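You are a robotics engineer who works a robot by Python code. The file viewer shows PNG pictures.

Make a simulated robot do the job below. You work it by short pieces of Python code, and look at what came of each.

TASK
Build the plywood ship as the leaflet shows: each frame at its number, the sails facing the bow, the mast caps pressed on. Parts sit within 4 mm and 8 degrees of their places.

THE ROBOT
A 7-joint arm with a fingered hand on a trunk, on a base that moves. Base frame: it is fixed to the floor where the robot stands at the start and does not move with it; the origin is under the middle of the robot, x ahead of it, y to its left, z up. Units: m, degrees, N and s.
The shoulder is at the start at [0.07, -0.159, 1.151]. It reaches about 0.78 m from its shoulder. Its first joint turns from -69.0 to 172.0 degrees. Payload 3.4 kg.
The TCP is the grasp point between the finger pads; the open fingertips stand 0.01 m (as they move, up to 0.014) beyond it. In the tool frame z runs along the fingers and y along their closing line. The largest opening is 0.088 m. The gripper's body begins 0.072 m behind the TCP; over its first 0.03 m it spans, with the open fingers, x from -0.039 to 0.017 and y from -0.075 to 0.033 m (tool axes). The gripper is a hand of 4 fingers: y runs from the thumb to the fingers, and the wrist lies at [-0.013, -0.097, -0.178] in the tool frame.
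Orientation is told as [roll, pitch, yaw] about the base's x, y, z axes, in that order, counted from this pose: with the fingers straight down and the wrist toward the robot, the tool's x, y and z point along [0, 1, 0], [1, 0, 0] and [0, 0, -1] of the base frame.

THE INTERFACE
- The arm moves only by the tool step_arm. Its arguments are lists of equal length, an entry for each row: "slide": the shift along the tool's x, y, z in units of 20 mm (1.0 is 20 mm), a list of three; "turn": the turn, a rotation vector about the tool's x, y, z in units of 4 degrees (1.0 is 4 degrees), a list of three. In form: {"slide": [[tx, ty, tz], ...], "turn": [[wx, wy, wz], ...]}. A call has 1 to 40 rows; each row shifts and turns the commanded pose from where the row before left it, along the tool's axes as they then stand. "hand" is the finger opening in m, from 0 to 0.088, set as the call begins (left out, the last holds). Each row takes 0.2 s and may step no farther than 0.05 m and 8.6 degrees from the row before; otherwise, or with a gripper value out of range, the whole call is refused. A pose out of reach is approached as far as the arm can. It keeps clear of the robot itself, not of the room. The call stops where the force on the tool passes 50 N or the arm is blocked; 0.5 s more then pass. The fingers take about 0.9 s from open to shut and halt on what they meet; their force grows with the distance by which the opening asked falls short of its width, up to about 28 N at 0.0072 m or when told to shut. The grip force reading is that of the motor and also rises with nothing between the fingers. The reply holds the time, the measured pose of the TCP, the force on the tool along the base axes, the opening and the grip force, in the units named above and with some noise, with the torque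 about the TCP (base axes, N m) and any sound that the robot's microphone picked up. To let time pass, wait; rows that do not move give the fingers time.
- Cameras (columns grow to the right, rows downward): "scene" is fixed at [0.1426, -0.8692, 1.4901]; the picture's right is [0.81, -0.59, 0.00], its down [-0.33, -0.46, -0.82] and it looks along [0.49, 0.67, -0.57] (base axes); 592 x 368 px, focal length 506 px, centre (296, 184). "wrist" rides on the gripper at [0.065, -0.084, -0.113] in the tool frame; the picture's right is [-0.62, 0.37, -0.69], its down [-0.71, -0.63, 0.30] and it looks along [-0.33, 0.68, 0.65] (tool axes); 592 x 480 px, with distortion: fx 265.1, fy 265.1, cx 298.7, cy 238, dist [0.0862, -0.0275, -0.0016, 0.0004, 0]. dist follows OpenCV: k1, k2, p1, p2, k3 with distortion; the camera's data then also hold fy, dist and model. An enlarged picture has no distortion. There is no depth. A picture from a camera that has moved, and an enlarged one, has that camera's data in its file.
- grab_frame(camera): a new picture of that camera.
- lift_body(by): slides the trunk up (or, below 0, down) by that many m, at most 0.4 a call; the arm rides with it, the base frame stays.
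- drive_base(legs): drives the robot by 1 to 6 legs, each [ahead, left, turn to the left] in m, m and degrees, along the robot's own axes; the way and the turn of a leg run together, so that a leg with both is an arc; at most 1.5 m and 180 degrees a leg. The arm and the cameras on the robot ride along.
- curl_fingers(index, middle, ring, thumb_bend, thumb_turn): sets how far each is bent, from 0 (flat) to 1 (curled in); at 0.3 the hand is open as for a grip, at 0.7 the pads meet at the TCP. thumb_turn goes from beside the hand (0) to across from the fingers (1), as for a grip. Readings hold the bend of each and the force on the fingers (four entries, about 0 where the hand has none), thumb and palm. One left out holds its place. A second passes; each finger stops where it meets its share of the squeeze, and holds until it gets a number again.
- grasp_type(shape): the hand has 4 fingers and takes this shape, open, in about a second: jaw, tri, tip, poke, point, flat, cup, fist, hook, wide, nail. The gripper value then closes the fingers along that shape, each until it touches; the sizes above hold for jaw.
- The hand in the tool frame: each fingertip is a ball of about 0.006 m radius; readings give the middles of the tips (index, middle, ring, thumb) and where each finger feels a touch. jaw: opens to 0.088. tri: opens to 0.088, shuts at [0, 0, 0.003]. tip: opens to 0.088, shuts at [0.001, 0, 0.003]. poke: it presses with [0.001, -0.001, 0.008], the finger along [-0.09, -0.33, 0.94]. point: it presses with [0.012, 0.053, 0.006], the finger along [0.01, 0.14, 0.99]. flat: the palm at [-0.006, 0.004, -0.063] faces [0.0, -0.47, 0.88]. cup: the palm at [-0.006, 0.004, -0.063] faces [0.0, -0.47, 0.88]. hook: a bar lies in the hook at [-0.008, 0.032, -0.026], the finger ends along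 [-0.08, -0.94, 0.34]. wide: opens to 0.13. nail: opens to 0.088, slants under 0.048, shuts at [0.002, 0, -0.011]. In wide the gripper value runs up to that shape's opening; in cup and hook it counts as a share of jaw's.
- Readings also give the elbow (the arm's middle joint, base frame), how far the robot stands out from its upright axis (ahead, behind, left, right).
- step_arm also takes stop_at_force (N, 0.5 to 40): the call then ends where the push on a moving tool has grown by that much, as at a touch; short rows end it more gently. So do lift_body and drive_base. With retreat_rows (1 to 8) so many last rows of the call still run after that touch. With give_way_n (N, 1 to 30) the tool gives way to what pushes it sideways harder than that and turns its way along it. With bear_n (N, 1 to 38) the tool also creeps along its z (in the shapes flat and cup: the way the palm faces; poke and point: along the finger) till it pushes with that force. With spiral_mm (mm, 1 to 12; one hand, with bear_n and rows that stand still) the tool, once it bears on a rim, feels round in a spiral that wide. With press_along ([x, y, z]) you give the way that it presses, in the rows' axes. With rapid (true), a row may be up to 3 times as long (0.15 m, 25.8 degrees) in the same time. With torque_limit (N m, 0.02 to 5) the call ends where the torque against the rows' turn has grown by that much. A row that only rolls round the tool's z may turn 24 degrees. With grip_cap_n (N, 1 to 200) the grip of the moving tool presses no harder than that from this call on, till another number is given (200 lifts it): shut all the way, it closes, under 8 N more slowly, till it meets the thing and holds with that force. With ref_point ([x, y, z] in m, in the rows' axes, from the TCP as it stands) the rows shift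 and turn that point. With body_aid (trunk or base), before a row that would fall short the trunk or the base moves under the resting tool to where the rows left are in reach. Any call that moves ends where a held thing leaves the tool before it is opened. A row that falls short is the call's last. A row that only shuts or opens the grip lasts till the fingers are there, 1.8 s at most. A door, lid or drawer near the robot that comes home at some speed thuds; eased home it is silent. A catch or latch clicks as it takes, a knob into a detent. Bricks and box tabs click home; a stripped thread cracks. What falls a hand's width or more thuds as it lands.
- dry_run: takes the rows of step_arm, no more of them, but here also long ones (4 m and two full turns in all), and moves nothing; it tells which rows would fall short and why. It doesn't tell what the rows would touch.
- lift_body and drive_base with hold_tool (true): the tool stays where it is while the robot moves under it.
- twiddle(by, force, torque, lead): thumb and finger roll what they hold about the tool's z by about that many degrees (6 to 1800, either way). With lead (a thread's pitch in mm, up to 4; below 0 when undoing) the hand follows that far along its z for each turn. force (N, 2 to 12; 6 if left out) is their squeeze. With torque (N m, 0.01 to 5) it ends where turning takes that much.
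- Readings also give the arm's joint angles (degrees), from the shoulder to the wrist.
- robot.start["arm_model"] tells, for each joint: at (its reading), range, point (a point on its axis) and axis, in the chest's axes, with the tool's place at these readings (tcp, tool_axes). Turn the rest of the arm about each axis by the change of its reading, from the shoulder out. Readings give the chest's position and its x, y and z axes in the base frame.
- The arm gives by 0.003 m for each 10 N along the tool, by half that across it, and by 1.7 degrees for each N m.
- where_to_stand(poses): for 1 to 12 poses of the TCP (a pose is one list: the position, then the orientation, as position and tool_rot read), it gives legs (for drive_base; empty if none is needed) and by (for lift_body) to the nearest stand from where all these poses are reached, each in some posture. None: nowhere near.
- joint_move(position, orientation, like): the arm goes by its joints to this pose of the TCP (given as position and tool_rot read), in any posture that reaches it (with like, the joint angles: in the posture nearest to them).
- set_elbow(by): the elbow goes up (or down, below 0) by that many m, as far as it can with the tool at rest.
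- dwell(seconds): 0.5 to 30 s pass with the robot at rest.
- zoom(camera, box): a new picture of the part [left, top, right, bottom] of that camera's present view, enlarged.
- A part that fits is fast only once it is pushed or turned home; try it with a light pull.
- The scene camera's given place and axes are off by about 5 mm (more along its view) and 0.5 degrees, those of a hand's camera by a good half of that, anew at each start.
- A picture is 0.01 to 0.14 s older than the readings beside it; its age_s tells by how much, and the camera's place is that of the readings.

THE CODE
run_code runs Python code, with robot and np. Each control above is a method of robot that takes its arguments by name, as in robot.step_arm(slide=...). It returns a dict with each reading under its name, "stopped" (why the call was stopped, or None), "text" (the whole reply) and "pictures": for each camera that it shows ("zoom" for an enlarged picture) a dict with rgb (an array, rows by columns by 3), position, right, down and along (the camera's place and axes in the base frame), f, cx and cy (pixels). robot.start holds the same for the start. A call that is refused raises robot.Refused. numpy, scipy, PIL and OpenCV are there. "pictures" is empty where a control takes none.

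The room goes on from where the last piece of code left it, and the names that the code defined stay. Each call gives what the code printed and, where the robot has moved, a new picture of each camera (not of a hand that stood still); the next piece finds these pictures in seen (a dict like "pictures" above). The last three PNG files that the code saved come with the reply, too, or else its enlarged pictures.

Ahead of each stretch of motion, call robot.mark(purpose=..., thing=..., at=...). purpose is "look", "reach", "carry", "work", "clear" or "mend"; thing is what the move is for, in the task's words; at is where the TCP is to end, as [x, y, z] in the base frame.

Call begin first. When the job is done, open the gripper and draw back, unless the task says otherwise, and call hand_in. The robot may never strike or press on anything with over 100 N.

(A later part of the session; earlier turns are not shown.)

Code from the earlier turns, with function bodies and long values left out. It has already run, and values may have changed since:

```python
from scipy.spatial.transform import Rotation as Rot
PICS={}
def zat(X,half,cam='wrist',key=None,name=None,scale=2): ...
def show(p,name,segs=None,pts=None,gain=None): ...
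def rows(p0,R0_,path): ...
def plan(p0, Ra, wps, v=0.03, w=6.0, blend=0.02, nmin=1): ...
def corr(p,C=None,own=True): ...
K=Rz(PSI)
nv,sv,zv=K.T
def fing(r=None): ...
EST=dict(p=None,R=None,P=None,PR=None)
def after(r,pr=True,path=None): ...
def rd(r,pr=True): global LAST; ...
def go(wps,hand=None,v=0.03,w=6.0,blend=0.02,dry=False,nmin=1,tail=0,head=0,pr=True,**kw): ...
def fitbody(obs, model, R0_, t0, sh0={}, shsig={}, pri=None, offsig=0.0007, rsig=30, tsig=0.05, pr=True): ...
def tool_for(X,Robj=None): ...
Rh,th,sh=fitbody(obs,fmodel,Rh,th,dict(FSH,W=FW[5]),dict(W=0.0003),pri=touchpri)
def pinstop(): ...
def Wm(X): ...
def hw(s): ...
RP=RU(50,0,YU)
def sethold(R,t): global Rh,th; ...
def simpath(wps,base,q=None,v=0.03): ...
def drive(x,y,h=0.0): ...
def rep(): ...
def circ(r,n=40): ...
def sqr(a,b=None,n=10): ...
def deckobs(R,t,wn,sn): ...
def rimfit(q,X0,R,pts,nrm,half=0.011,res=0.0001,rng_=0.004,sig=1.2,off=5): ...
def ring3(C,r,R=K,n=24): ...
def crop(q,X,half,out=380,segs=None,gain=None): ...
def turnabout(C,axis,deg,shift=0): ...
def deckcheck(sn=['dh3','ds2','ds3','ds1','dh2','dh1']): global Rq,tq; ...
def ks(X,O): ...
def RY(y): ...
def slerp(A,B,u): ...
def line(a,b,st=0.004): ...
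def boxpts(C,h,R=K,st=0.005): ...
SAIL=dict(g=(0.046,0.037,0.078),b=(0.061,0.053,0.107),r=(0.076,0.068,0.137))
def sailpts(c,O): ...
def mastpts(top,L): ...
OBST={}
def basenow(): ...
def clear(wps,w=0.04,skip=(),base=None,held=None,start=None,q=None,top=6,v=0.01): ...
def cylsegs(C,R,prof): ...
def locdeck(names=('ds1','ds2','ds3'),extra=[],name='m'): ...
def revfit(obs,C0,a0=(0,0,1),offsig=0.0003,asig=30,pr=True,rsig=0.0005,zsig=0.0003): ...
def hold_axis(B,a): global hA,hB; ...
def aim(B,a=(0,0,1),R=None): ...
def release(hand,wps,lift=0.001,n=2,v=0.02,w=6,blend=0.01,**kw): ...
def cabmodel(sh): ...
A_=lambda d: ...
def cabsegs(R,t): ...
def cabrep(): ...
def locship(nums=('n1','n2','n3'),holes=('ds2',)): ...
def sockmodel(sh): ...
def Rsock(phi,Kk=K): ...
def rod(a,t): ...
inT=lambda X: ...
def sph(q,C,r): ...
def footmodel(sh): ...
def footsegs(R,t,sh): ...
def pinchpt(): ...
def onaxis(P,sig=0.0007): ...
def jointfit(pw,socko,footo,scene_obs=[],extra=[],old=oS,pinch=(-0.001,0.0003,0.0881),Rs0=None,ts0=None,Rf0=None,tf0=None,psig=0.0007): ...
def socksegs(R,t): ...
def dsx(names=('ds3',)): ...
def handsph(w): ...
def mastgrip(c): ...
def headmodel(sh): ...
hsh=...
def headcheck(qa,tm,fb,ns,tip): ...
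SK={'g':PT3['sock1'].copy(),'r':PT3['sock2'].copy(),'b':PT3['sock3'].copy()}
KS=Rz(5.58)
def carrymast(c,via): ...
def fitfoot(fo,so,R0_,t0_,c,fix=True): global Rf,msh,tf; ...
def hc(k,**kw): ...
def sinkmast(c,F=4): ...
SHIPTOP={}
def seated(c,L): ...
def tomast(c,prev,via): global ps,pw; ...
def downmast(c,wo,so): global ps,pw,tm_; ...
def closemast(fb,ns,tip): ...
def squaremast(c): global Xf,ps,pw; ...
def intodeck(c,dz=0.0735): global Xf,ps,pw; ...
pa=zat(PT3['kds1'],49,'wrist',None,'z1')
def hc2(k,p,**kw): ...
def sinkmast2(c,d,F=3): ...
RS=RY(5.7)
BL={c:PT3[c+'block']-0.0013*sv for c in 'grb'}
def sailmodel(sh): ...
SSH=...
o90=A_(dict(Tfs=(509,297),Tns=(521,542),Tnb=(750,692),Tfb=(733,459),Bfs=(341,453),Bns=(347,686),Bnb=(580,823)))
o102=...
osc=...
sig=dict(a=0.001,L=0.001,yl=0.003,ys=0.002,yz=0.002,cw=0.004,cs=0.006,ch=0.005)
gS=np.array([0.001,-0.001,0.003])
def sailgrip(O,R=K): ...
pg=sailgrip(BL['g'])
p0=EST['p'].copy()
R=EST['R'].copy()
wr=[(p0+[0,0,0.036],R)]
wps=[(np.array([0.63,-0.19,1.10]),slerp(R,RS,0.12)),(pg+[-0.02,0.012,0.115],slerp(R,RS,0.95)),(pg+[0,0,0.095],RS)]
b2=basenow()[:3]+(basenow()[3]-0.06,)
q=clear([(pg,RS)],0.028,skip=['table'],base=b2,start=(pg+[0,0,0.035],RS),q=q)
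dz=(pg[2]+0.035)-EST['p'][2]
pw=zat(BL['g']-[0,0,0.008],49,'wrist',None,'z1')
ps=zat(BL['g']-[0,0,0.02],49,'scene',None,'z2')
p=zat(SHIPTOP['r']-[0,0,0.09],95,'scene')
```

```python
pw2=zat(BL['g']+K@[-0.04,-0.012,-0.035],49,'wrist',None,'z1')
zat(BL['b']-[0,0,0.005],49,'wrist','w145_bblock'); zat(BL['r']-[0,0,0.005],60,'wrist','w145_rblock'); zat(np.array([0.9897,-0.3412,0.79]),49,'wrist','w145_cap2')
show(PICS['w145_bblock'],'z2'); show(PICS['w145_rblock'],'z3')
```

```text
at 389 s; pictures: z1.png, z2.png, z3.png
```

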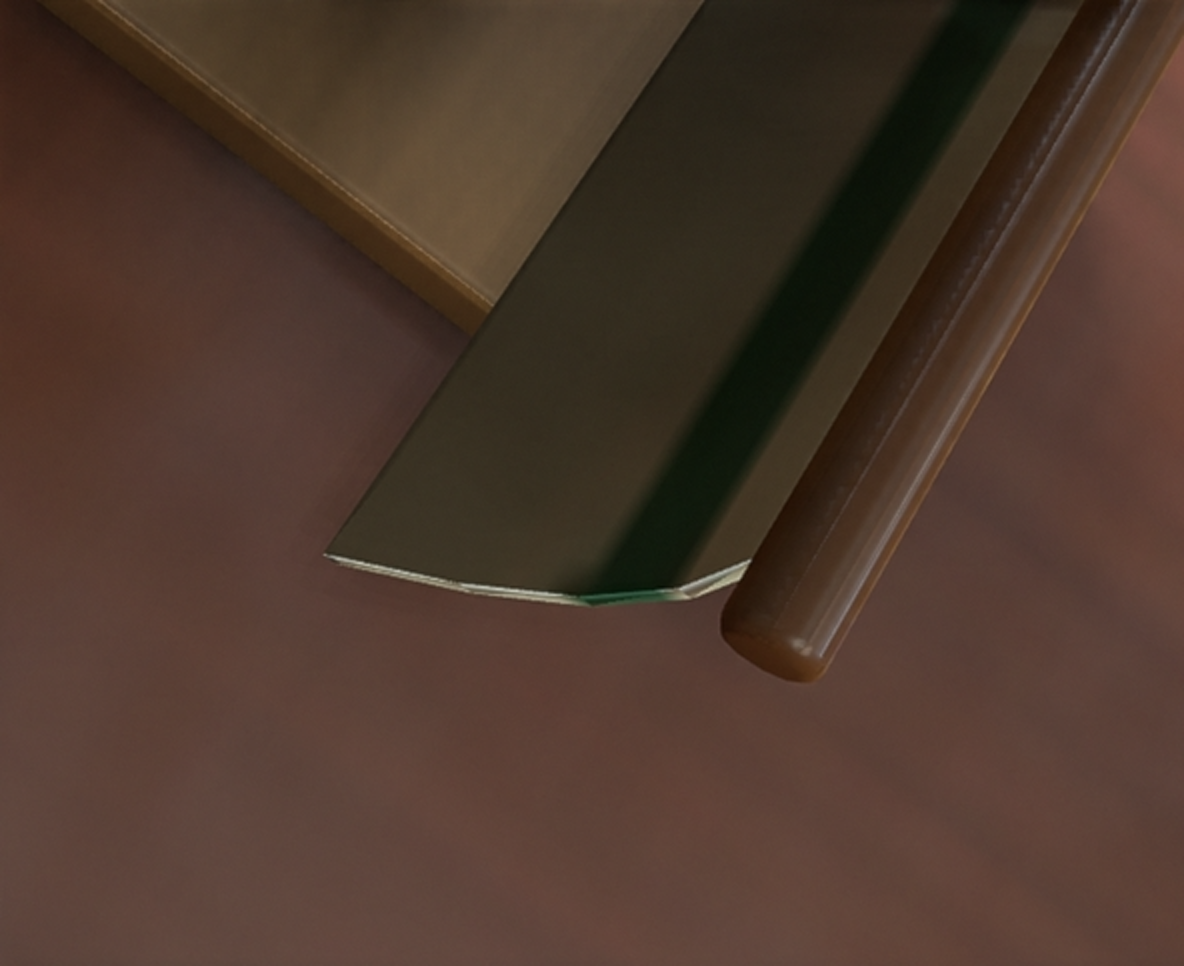

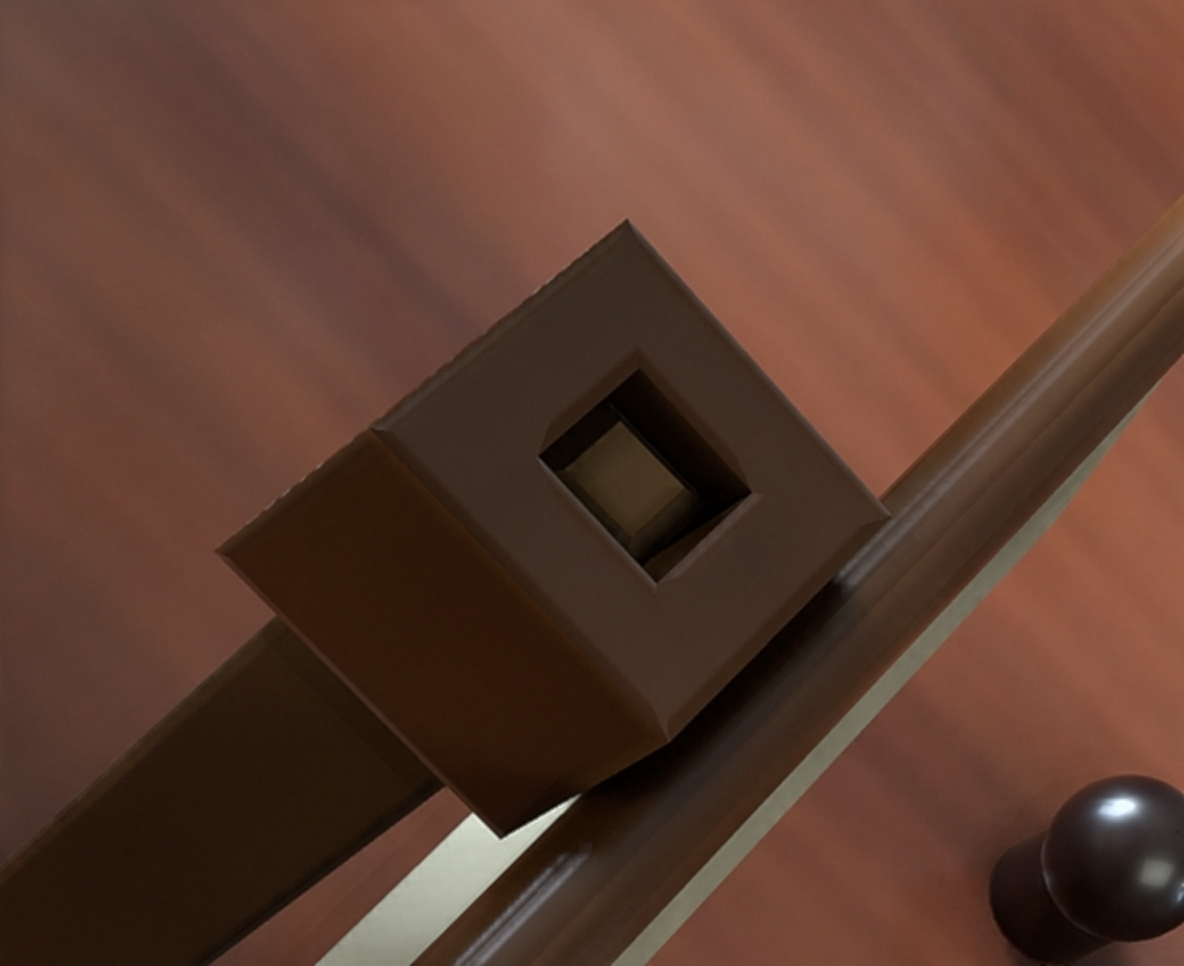

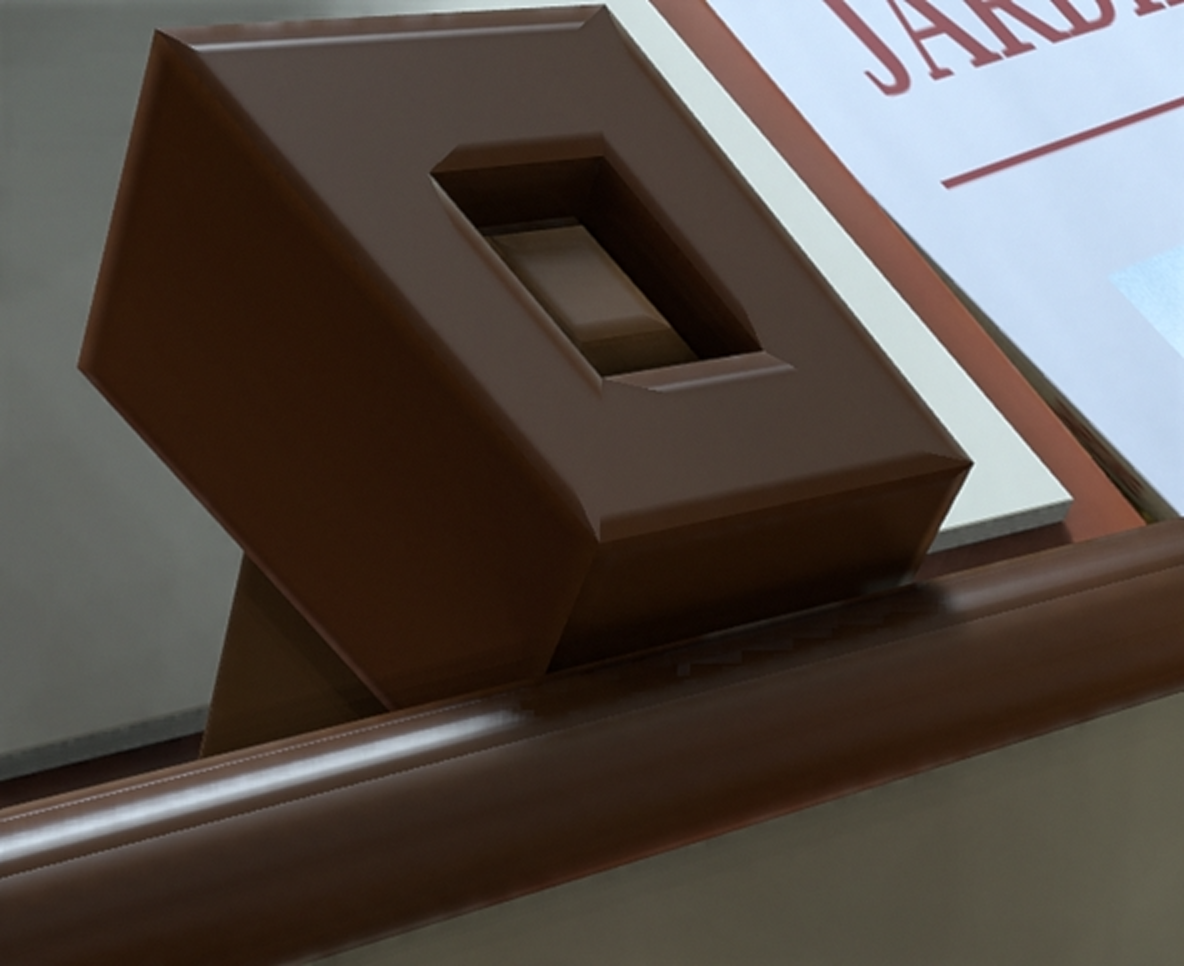

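```python
ow=A_(dict(Tfs=(657,295),Tns=(507,529),Tnb=(707,727),Tfb=(841,488),Bfs=(508,337),Bns=(353,561),Bnb=(552,747),Hfs=(671,417),Hns=(614,514),Hnb=(694,595),Hfb=(752,499),Yf=(1062,80)))
ow2=A_(dict(Cn=(324,555),Yn=(775,652)))
osc=A_(dict(Tns=(495,262),Tfs=(549,223),Tfb=(624,266),Tnb=(570,305),Bns=(480,319),Yn=(449,429),Yf=(753,221),Cn=(427,720)))
sig=dict(a=0.00005,L=0.0005,h=0.0005,yl=0.002,ys=0.001,yz=0.001,cw=0.008,cs=0.008,ch=0.008)
Rs_,ts_,SSH['g']=fitbody([(corr(pw),False,ow),(corr(pw2),False,ow2),(corr(ps),True,osc)],sailmodel,K,BL['g'],SSH['g'],sig,offsig=0.001,pri=lambda R,t,sh:[(t[2]-0.8775)/0.001])
for c in 'rb': SSH[c].update({k:SSH['g'][k] for k in('L','h','ys','yz')})
for c,o in(('b',dict(Tfs=(627,218),Tns=(371,428),Tnb=(668,740),Tfb=(891,515),Bns=(214,551),Bnb=(501,839))),('r',dict(Tfs=(607,4),Tns=(156,28),Tnb=(597,541),Tfb=(973,463),Bns=(78,366)))):
    R_,t_,_=fitbody([(corr(PICS['w145_%sblock'%c]),False,A_(o))],sailmodel,K,BL[c],SSH[c],dict(a=0.00003,L=0.00005),pri=lambda R,t,sh:[(t[2]-{'b':0.9098,'r':0.9398}[c])/0.001]); print(c,BL[c])
```

```text
fit t [ 896.75 -358.17  876.8 ] sd [0.31 0.2  0.51] drot [3.26 0.48 0.03] sd [0.36 0.23 0.14] off [-0.3  0.  -0.4] {'a': np.float64(7.97), 'L': np.float64(13.7), 'h': np.float64(3.27), 'yl': np.float64(45.56), 'ys': np.float64(10.91), 'yz': np.float64(6.66), 'cw': np.float64(39.76), 'cs': np.float64(17.84), 'ch': np.float64(71.26)} rms 0.6 max 1.8
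fit t [ 890.77 -296.56  909.68] sd [0.35 0.05 0.49] drot [ 2.91  0.87 -0.02] sd [0.4  0.46 0.32] off [ 0. -0.  0.] {'a': np.float64(7.99), 'L': np.float64(13.7)} rms 0.39 max 0.6
b [ 0.8908 -0.2965  0.9098]
fit t [ 884.56 -235.    939.86] sd [0.3  0.27 0.33] drot [ 2.73  0.23 -0.32] sd [0.24 0.27 0.18] off [-0.  0. -0.] {'a': np.float64(7.98), 'L': np.float64(13.72)} rms 0.57 max 0.9
r [ 0.8845 -0.2358  0.9398]
at 389 s; pictures: none, as the robot has not moved
```

```python
BL['b']=np.array([0.8908,-0.2966,0.9097]); BL['r']=np.array([0.8846,-0.2352,0.9398])
gS=np.array([0.0007,-0.001,0.003])
def downsail(c,R_,t_):
    global pw,ps,RP
    rv=Rot.from_matrix(K.T@R_).as_rotvec(); RP=K@Rot.from_rotvec([rv[0],0,0]).as_matrix()@K.T@RS
    pg=t_+R_@[0,0.0003,-0.0062]-RP@gS
    go([(pg+[0,0,0.016],RP),(pg,RP)],v=0.009,blend=0.004,stop_at_force=None) if False else go([(pg+[0,0,0.016],RP),(pg,RP)],v=0.009,blend=0.004)
    fing(); pinstop()
    pw=zat(t_-[0,0,0.006],49,'wrist',None,'z1'); ps=zat(t_-[0,0,0.02],49,'scene',None,'z2')
downsail('g',Rs_,ts_)
```

```text
t 391.1 stop:  | F [0.1, -0.5, 0.1] M [-0.02, 0.0, -0.02] w 0.0286 gf 0.0 ff [0.0, 0.0, 0.0, 0.0, 0.0, 0.0] q [97, 27, 57, 40, -61, -40, 3]
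    w146 est [ 0.898  -0.3584  0.8729] [3.26 0.16 5.62] inn [ 0.4 -0.2 -1.3]
   tips [[0.0, 0.0206, 0.0031], [-0.008, -0.004, -0.0398], [-0.0211, -0.0061, -0.0465], [0.0005, -0.0218, 0.0027]] ff [0.0, 0.0, 0.0, 0.0, 0.0, 0.0] {}
at 391 s; pictures: scene, wrist, z1.png, z2.png
```

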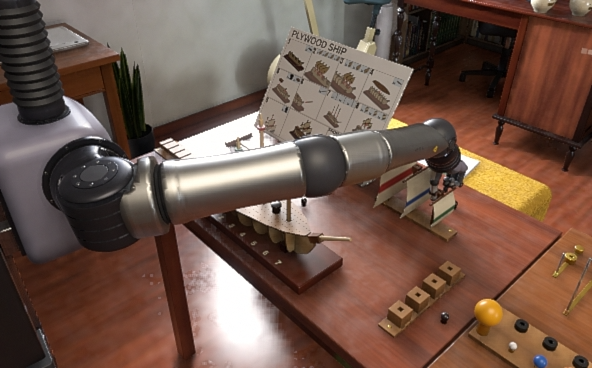

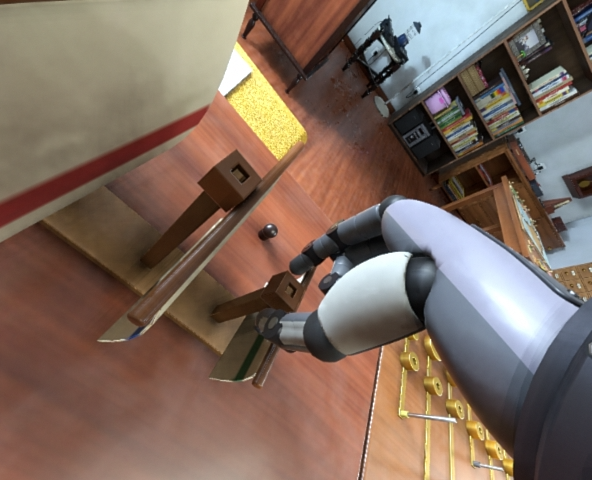

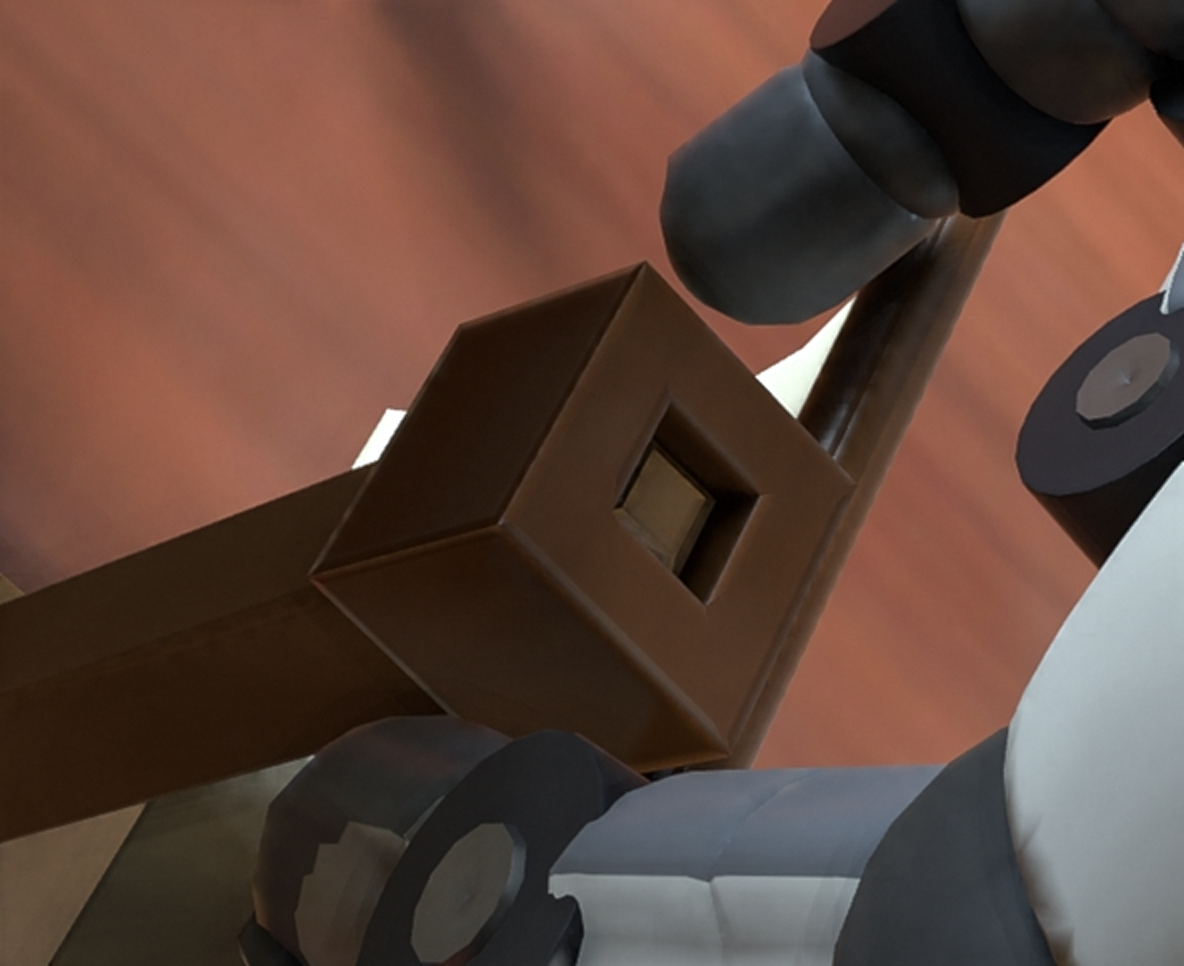

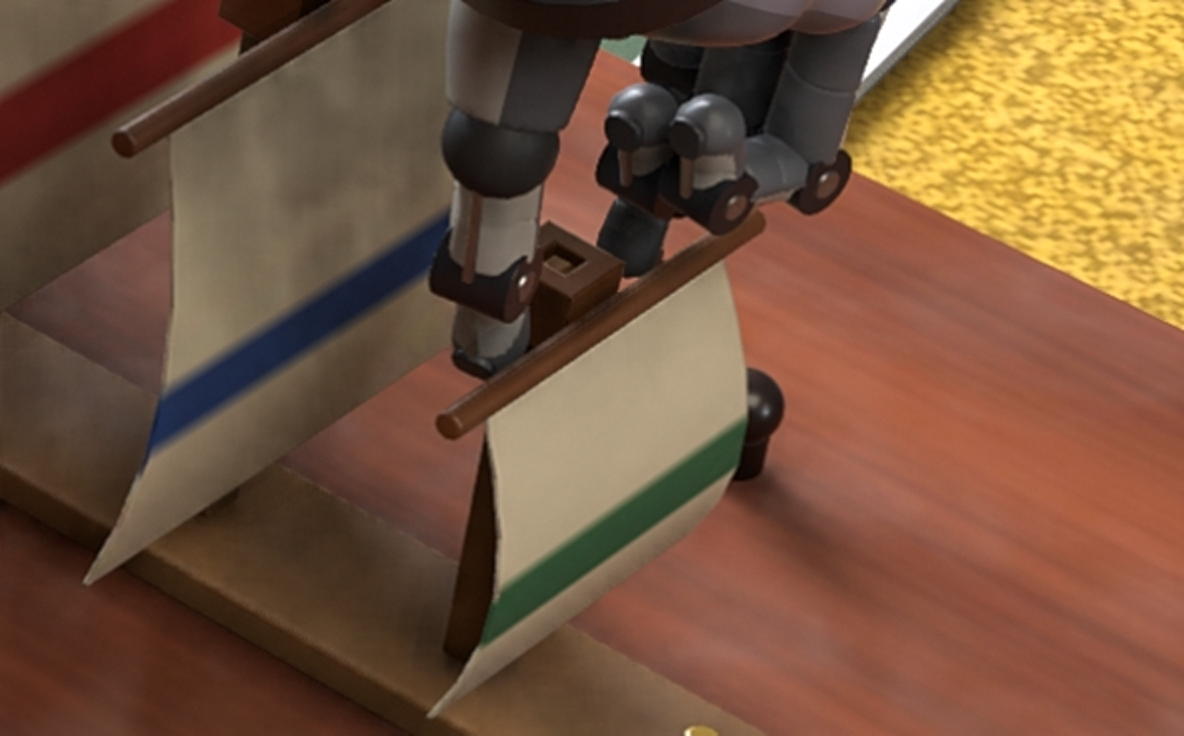

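```python
def blockcheck(c,o,R_,t_):
    R1,t1,_=fitbody([(corr(pw),False,A_(o))],sailmodel,R_,t_,SSH[c],dict(a=0.00002,L=0.00003),rsig=0.5,tsig=0.001)
    l=EST['R'].T@(t1+R1@[0,0.0003,-0.0062]-EST['p']); print('block pinch pt in tool',(l*1000).round(2)); return l
l=blockcheck('g',dict(Tfs=(645,260),Tns=(499,523),Tnb=(728,764),Tfb=(855,484),Bfs=(459,325),Bns=(308,576),Hfs=(671,401),Hns=(614,510),Hnb=(705,605),Hfb=(759,494),Cf=(387,408)),Rs_,ts_)
```

```text
fit t [ 895.98 -357.5   877.66] sd [0.32 0.19 0.42] drot [ 0.07 -0.37  0.11] sd [0.15 0.12 0.19] off [ 0.  0. -0.] {'a': np.float64(7.97), 'L': np.float64(13.7)} rms 0.83 max 2.8
block pinch pt in tool [ 1.64 -1.87  1.5 ]
at 391 s; pictures: none, as the robot has not moved
```

```python
def closesail(c,l):
    global pw,ps
    d=EST['R']@((l-gS)*[0.8,0.8,0.8])
    go([(EST['p']+d,None)],hand=0.0,grip_cap_n=6,tail=3); fing(); pinstop()
    pw=zat(Wm(gS),49,'wrist',None,'z1')
closesail('g',l)
```

```text
t 392.5 stop:  | F [-0.5, -0.7, 0.6] M [0.01, -0.02, -0.01] w 0.0106 gf 6.9 ff [5.8, 0.0, 0.0, 0.0, 6.2, 0.0] q [98, 27, 57, 41, -61, -39, 3]
   extra {'mean force': [-0.29, 0.0, 0.24], 'touch': [[0.0006, 0.0078, 0.0034], None, None, [-0.0002, -0.009, 0.0032]]}
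    w147 est [ 0.8972 -0.3575  0.8741] [3.25 0.22 5.61] inn [-0.   0.7 -0.1]
   tips [[0.0005, 0.012, 0.0029], [-0.0066, -0.0027, -0.043], [-0.0205, -0.0057, -0.0496], [0.0002, -0.0131, 0.0034]] ff [5.8, 0.0, 0.0, 0.0, 6.2, 0.0] {'touch': [[0.0006, 0.0078, 0.0034], None, None, [-0.0002, -0.009, 0.0032]]}
at 392 s; pictures: scene, wrist, z1.png
```

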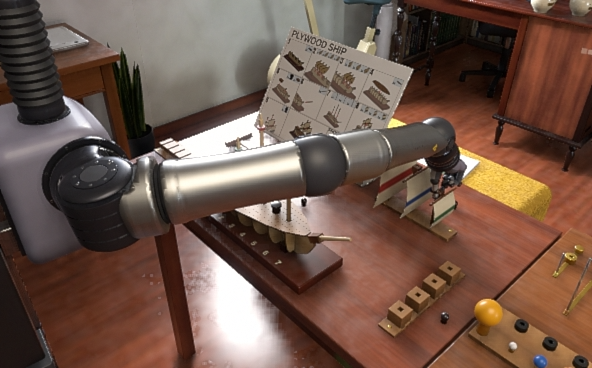

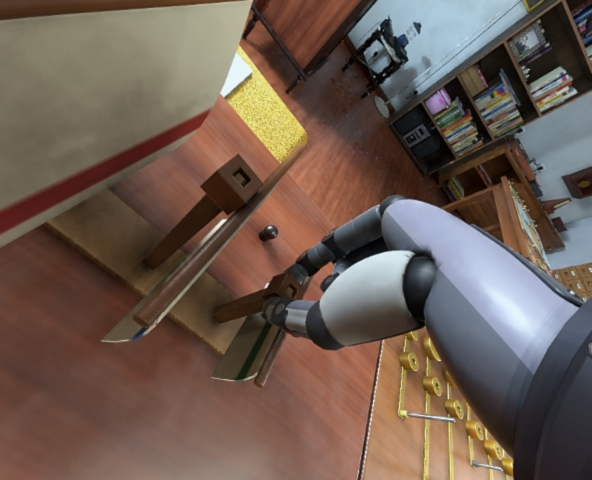

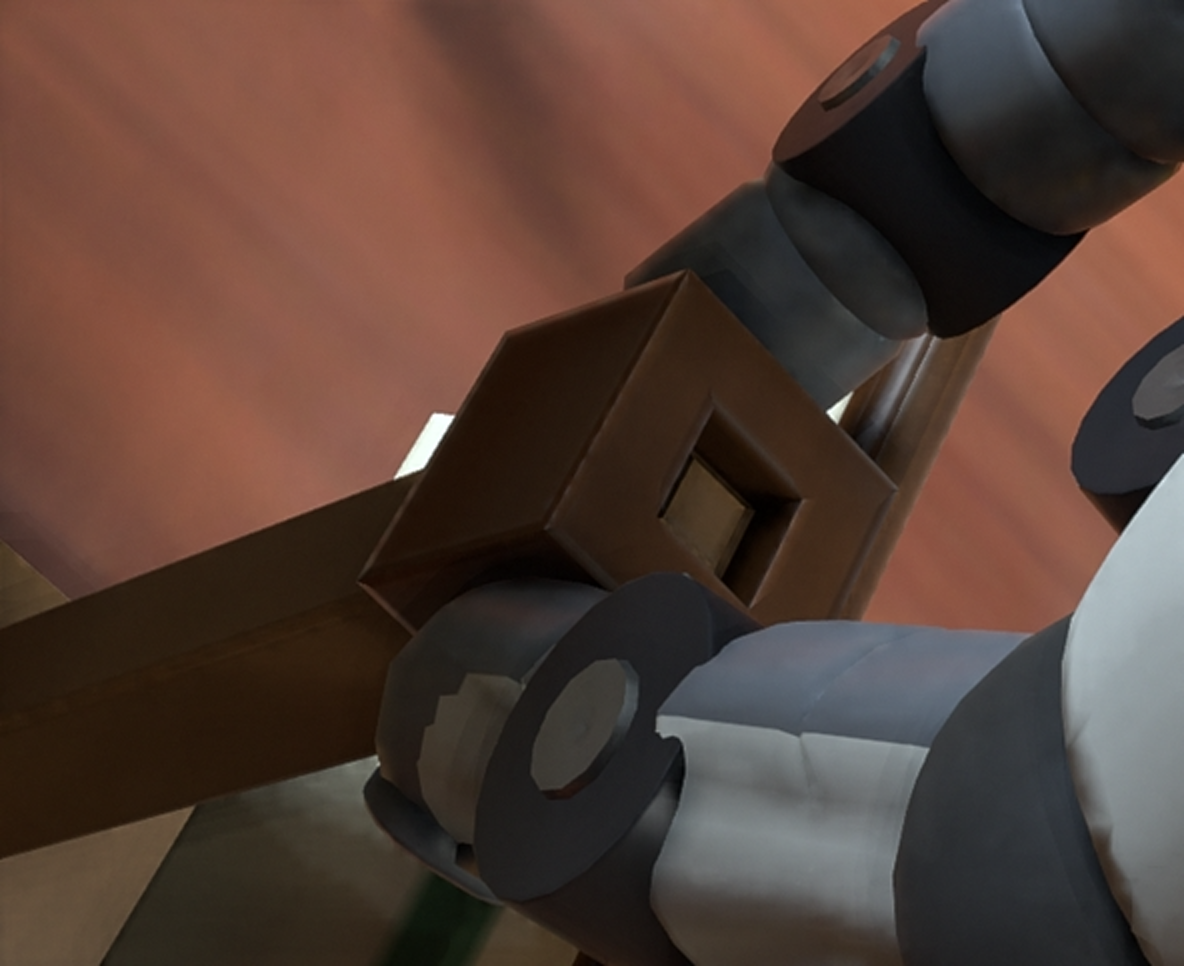

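```python
def sailpath(c,O,via,dry=True,up=0.010):
    p0=EST['p'].copy(); R=EST['R'].copy(); H=(sailpts(c,O)-p0)@R
    T=np.array(LAST['fingertips']); pin=(T[0]+T[3])/2
    ph=SHIPTOP[c]+[0,0,up+0.0137-0.0062]-RS@pin
    wps=[(p0+[0,0,0.022],R)]+[(np.array(v_),RS) for v_ in via]+[(ph+0.035*nv-0.006*sv+[0,0,0.008],RS),(ph,RS)]
    clear(wps,0.016,held=H[::5],skip=['table',c+'sail'],top=9)
    if dry: go(wps,v=0.028,dry=True); return
    OBST.pop(c+'sail')
    robot.mark(purpose='carry',thing={'g':'green','b':'blue','r':'red'}[c]+' sail',at=(ph-[0,0,up+0.0258]).round(4).tolist())
    path=plan(p0,R,[(p0+[0,0,0.018],R)],0.0045,6,0.002)[:-2]; path+=plan(*path[-1],wps,0.026,6,0.02); sl,tu=rows(p0,R,path); print(len(sl))
    after(robot.step_arm(slide=sl,turn=tu),True,path); fing(); pinstop(); print(LAST['elbow'],LAST['chest position'])
via=[(0.865,-0.365,0.945),(0.755,-0.33,1.04),(0.675,-0.13,1.045)]
sailpath('g',ts_,via)
```

```text
ik err 0.0 margin 16 q [133.  27.  74. 128. -94. -73.  96.] | gpost 4 (held 0.00), shipg 12 (held 0.98), bsail 31 (held 0.00), shipr 32 (held 0.86), bpost 55 (held 0.00), cabin 58 (held 0.98), rsail 60 (held 0.53), hull 68 (held 0.98), shipb 73 (held 0.67)
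22 every row is in reach
at 392 s; pictures: scene, wrist
```

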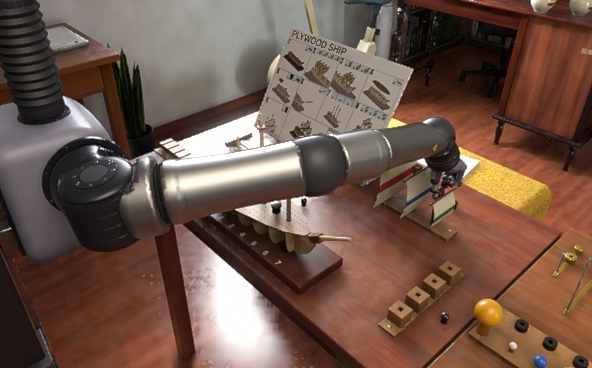

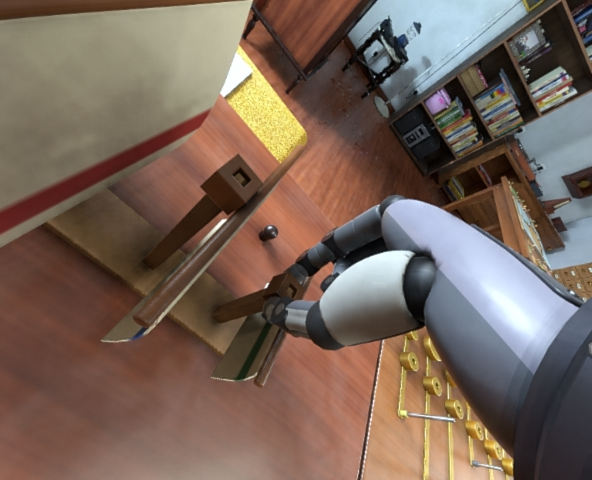

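```python
def carrysail(c,O,via,up=0.010):
    global pw,ps,pw2
    p0=EST['p'].copy(); R=EST['R'].copy(); T=np.array(LAST['fingertips']); pin=(T[0]+T[3])/2
    ph=SHIPTOP[c]+[0,0,up+0.0137-0.0062]-RS@pin; OBST.pop(c+'sail',None)
    robot.mark(purpose='carry',thing={'g':'green','b':'blue','r':'red'}[c]+' sail',at=(ph-[0,0,up+0.0258]).round(4).tolist())
    r=go([(p0+[0,0,0.02],R)],v=0.005,stop_at_force=4)
    if r['stopped'] or min(LAST['finger forces'][0],LAST['finger forces'][4])<3: fing(); return
    wps=[(p0+[0,0,0.028],R)]+[(np.array(v_),RS) for v_ in via]+[(ph+0.035*nv-0.006*sv+[0,0,0.008],RS),(ph,RS)]
    go(wps,v=0.026); fing(); pinstop(); print(LAST['elbow'],LAST['chest position']); sailzoom(c)
def sailzoom(c,dz=-0.012):
    global pw,ps,pw2
    X=Wm(gS); pw=zat(X+[0,0,dz],49,'wrist',None,'z1'); pw2=zat(X+K@[-SSH[c]['yl'],-0.012,-SSH[c]['ch']*0.45],60,'wrist',None,'z2'); ps=zat(X+[0,0,-SSH[c]['ch']*0.45],{'g':55,'b':70,'r':85}[c],'scene',None,'z3')
carrysail('g',ts_,[(0.865,-0.365,0.945),(0.755,-0.33,1.04),(0.68,-0.11,1.045)])
```

```text
t 394.2 stop:  | F [-0.6, 0.1, -1.0] M [-0.01, -0.04, 0.03] w 0.0096 gf 5.9 ff [5.7, 0.1, 0.0, 0.1, 5.7, 0.1] q [100, 28, 56, 42, -61, -41, 4]
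   extra {'touch': [[-0.0007, 0.0084, 0.0029], None, None, [-0.0001, -0.0084, 0.0029]]}
    w148 est [ 0.897  -0.3574  0.8938] [3.25 0.24 5.61] inn [-0.6  0.5 -0.8]
t 400.0 stop:  | F [0.5, -1.2, 0.5] M [-0.01, -0.01, 0.02] w 0.0096 gf 5.7 ff [5.7, 0.1, 0.0, 0.0, 5.7, 0.0] q [153, 19, 57, 128, -83, -53, 96]
   extra {'touch': [[0.0004, 0.0076, 0.0029], None, None, [-0.0005, -0.0081, 0.0036]]}
    w149 est [ 0.5722 -0.0963  1.0166] [ 0.27 -0.03  5.61] inn [-0.9 -0.3  0.3]
   tips [[0.0002, 0.011, 0.0039], [-0.0074, -0.0026, -0.0496], [-0.0212, -0.0035, -0.0546], [0.0002, -0.0131, 0.0034]] ff [5.7, 0.1, 0.0, 0.0, 5.7, 0.0] {'touch': [[0.0004, 0.0076, 0.0029], None, None, [-0.0005, -0.0081, 0.0036]]}
[0.3902, -0.3664, 1.3308] [0.1885, -0.1399, 1.0915]
at 400 s; pictures: scene, wrist, z1.png, z2.png, z3.png
```

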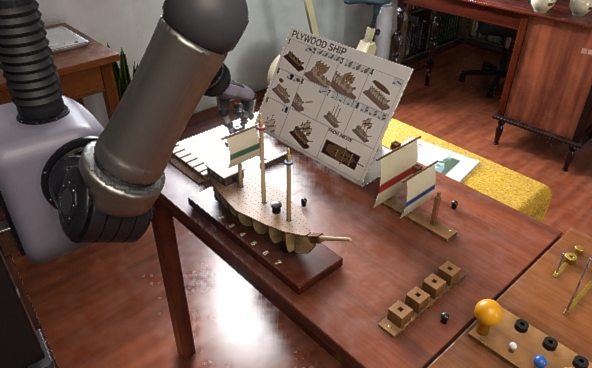

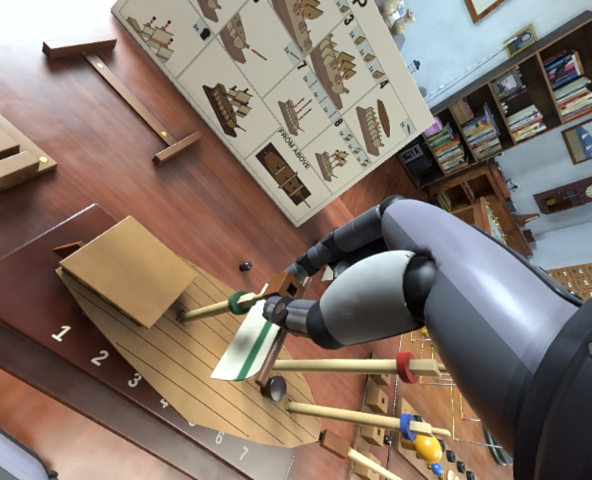

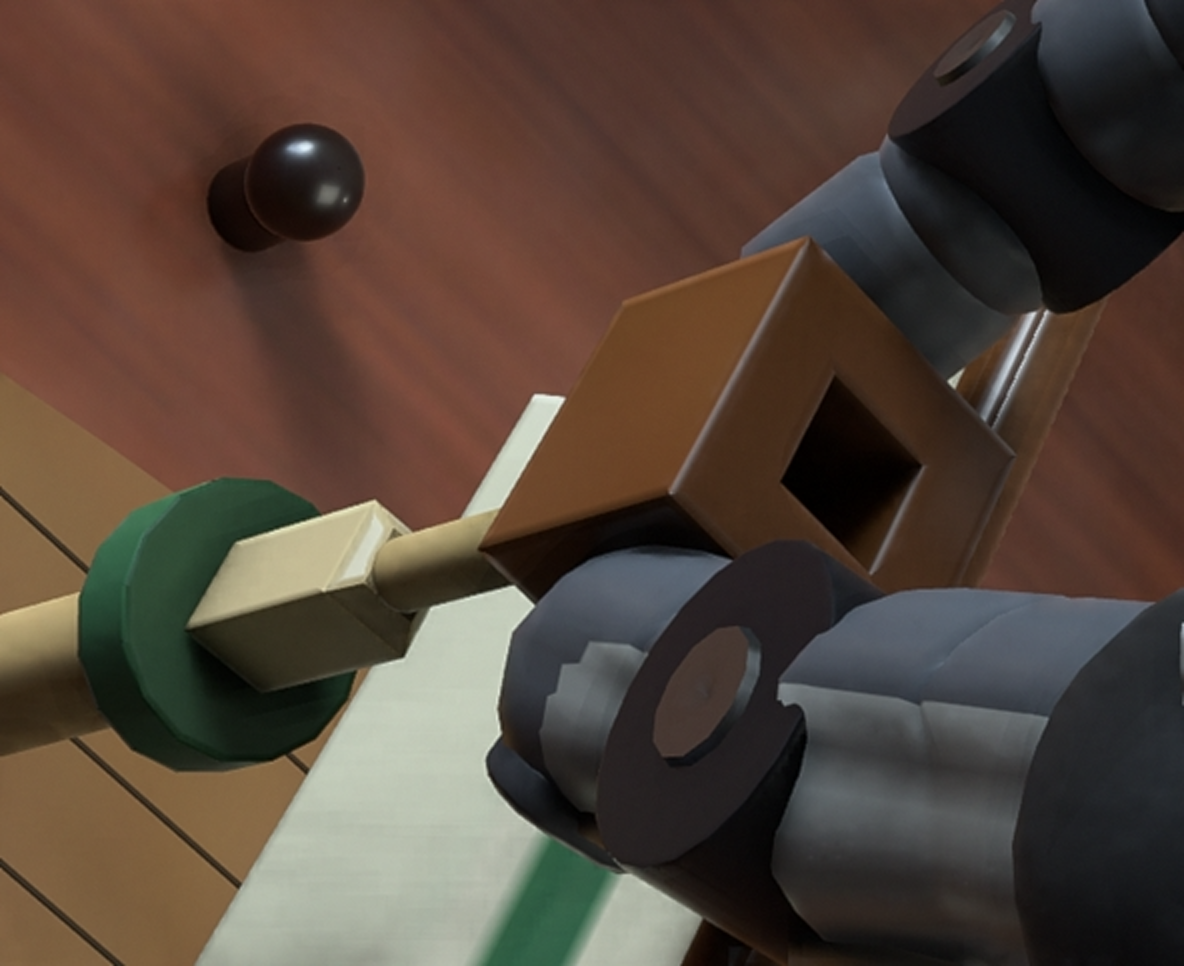

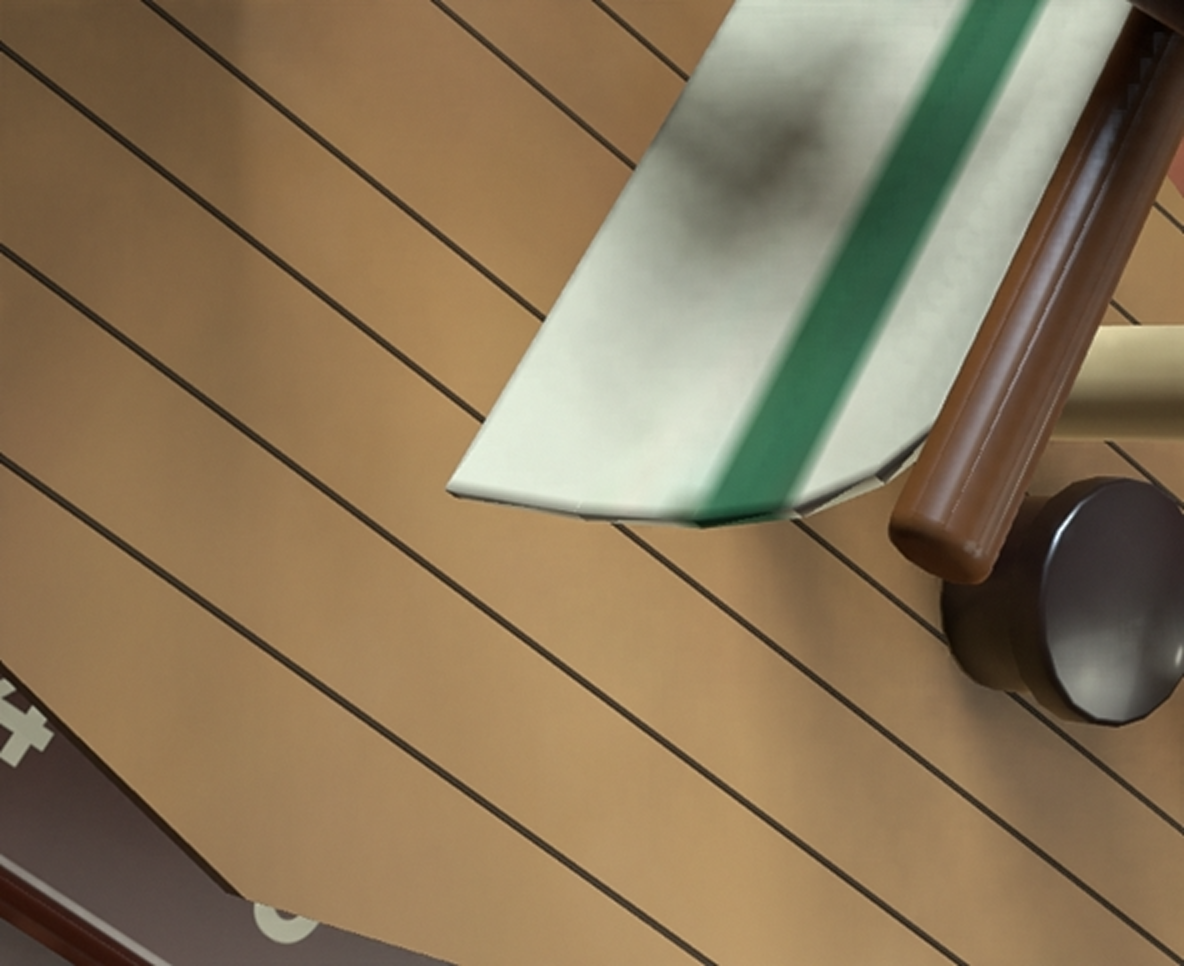

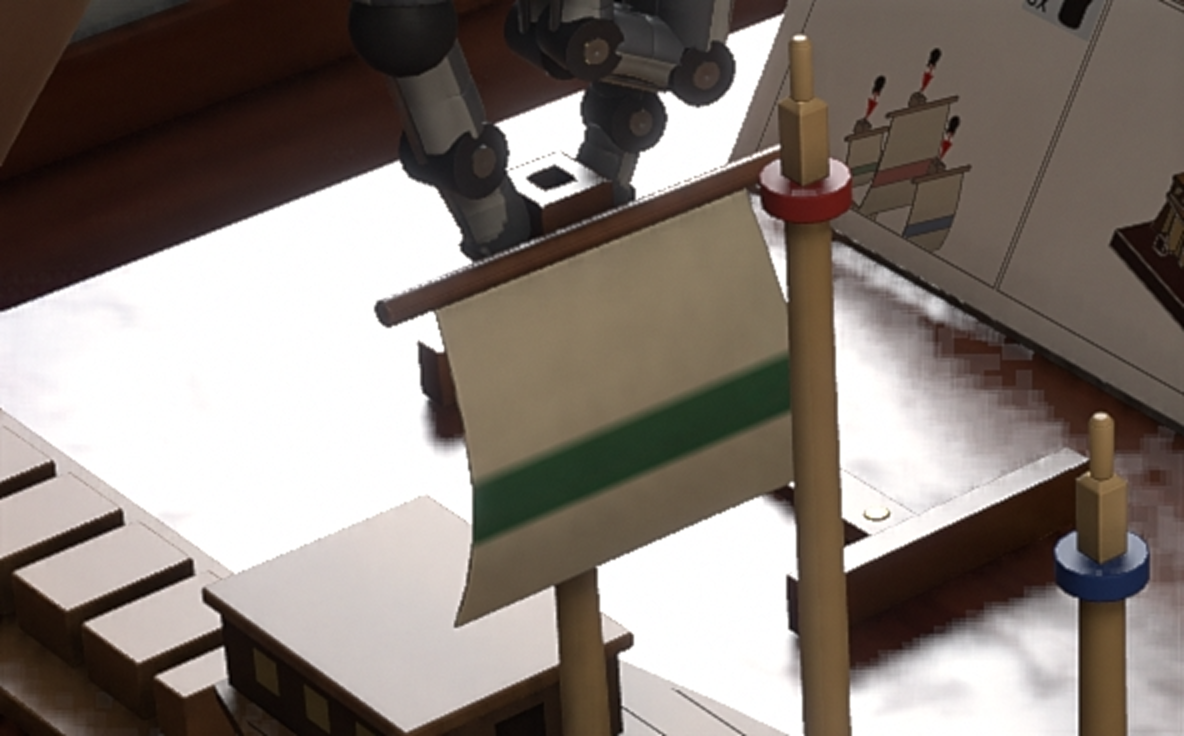

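```python
oHa=A_(dict(tip=(1103,698),Bfb=(951,559),Bfs=(852,697),Tfs=(925,720),Tfb=(1027,577),Tns=(1038,773),Tnb=(1136,630)))
hpri=lambda c:(lambda R,t,sh:[R[0,2]/0.007,R[1,2]/0.007,(t[2]-(SHIPTOP[c][2]-0.0258))/0.0004])
hs=dict(a=0.00003,L=0.00005,H=0.00005)
Rg_,tg_,_=fitbody([(corr(pa),False,oHa)],headmodel,KS,SHIPTOP['g']-[0,0,0.0258],hsh,hs,pri=hpri('g')); print(ks(tg_,SK['g']))
oHb=A_(dict(Bns=(186,628),Bfs=(236,543),Bnb=(264,692),Tns=(326,588),Tfs=(375,500),Tnb=(405,657)))
Rg2,tg2,_=fitbody([(corr(pw),False,oHb)],headmodel,KS,SHIPTOP['g']-[0,0,0.0258],hsh,hs,pri=hpri('g')); print(ks(tg2,SK['g']))
ow=A_(dict(Tfs=(807,236),Tns=(671,493),Tfb=(1017,458),Bfs=(623,301),Bns=(478,548),Hfs=(836,374),Hns=(780,483),Hnb=(870,576),Hfb=(922,465),Cf=(533,394)))
ow2=A_(dict(Cn=(446,489),Yn=(940,553)))
osc=A_(dict(Yn=(384,315),Cn=(454,627),Tfb=(610,181),Tfs=(558,151),Tnb=(543,206)))
def fitsail(c,obs):
    global Rs_,ts_
    T=np.array(LAST['fingertips']); P=Wm((T[0]+T[3])/2)
    Rs_,ts_,_=fitbody(obs,sailmodel,K,P+[0,0,0.0062],SSH[c],dict(a=0.00002,L=0.00003,cw=0.0003,cs=0.0003,ch=0.0003,yl=0.0002),offsig=0.0008,pri=lambda R,t,sh:[(R.T@(P-t))[0]/0.0007])
    sethold(Rs_,ts_); print('rot',np.degrees(Rot.from_matrix(KS.T@Rs_).as_rotvec()).round(2),'pinch in block',(1000*Rs_.T@(P-ts_)).round(1))
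fitsail('g',[(corr(pw),False,ow),(corr(pw2),False,ow2),(corr(ps),True,osc)])
Bb=ts_+Rs_@[0,0,-0.0137]; print('block bottom vs tip',ks(Bb,tg_+Rg_@[0,0,0.0258]),ks(Bb,tg2+Rg2@[0,0,0.0258]))
```

```text
fit t [572.54 -95.96 969.96] sd [0.13 0.06 0.4 ] drot [ 0.07 -0.09  3.43] sd [0.21 0.27 0.65] off [-0.  0.  0.] {'a': np.float64(2.98), 'L': np.float64(13.66), 'H': np.float64(25.83)} rms 0.45 max 0.9
[ 0.4 -0.1 99.7]
fit t [572.55 -95.56 969.96] sd [0.24 0.16 0.39] drot [-0.07  0.06  3.3 ] sd [0.32 0.32 0.94] off [ 0. -0.  0.] {'a': np.float64(2.99), 'L': np.float64(13.65), 'H': np.float64(25.83)} rms 0.38 max 0.7
[ 0.4  0.3 99.7]
fit t [ 572.19  -96.58 1019.65] sd [0.21 0.14 0.28] drot [0.39 0.61 0.2 ] sd [0.21 0.11 0.11] off [-0.5 -0.2 -0.7] {'a': np.float64(7.96), 'L': np.float64(13.7), 'cw': np.float64(39.83), 'cs': np.float64(17.88), 'ch': np.float64(71.38), 'yl': np.float64(45.44)} rms 0.56 max 1.3
in hand th [-0.2 -0.1 -3. ] rv [-127.21 -126.58   -0.47]
rot [0.45 0.57 0.32] pinch in block [-0.9  0.4 -6.7]
block bottom vs tip [-0.5 -0.4 10.2] [-0.6 -0.9 10.2]
at 400 s; pictures: none, as the robot has not moved
```

```python
def sinksail(c,tm,Rm,F=2.5,yaw=None):
    global pw,ps
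    p0=EST['p'].copy(); R=EST['R'].copy(); tip=tm+Rm@[0,0,0.0258]; Bb=ts_+Rs_@[0,0,-0.0137]
    rv=Rot.from_matrix(KS.T@Rs_).as_rotvec(); my=Rot.from_matrix(KS.T@Rm).as_rotvec()[2]
    Rw=KS@Rot.from_rotvec([0,0,my*0.5 if yaw is None else np.radians(yaw)]).as_matrix()
    h=Bb[2]-tip[2]
    w1=tool_for(tip+[0,0,0.0137+min(h,0.004)],Rw); w2=tool_for(tip+[0,0,0.0137-0.004],Rw); w3=tool_for(tm+[0,0,0.0137-0.004],Rw)
    path=plan(p0,R,[w1,w2,w3],0.003,1.2,0.001); sl,tu=rows(p0,R,path)
    robot.mark(purpose='work',thing={'g':'green','b':'blue','r':'red'}[c]+' sail',at=(w3[0]+[0,0,0.004]).round(4).tolist())
    after(robot.step_arm(slide=sl,turn=tu,stop_at_force=F),True,path); fing(); pinstop(); print('block bottom above collar',round(1000*(Wm(th)[2]-0.0137-tm[2]),1))
    pw=zat(Wm(gS),49,'wrist',None,'z1'); ps=zat(Wm(gS)-[0,0,0.015],49,'scene',None,'z2')
tg=(tg_+tg2)/2; sinksail('g',tg,Rg_)
```

```text
t 403.9 stop: stopped in row 16: the force on the tool changed by as much as was asked; the commanded po | F [-0.2, -0.1, 2.2] M [0.04, 0.04, 0.02] w 0.0096 gf 6.2 ff [6.2, 0.0, 0.0, 0.0, 6.3, 0.0] q [150, 16, 54, 131, -92, -50, 103]
   extra {'touch': [[0.0002, 0.0079, 0.0031], None, None, [-0.0003, -0.0083, 0.0025]]}
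    w150 est [ 0.5724 -0.0957  0.9799] [-0.41 -0.47  7.07] inn [-0.4 -0.4 -0. ]
   tips [[0.0002, 0.011, 0.0039], [-0.0074, -0.0026, -0.0496], [-0.0212, -0.0035, -0.0546], [-0.0002, -0.0121, 0.0034]] ff [6.2, 0.0, 0.0, 0.0, 6.3, 0.0] {'touch': [[0.0002, 0.0079, 0.0031], None, None, [-0.0003, -0.0083, 0.0025]]}
block bottom above collar -0.7
at 404 s; pictures: scene, wrist, z1.png, z2.png
```

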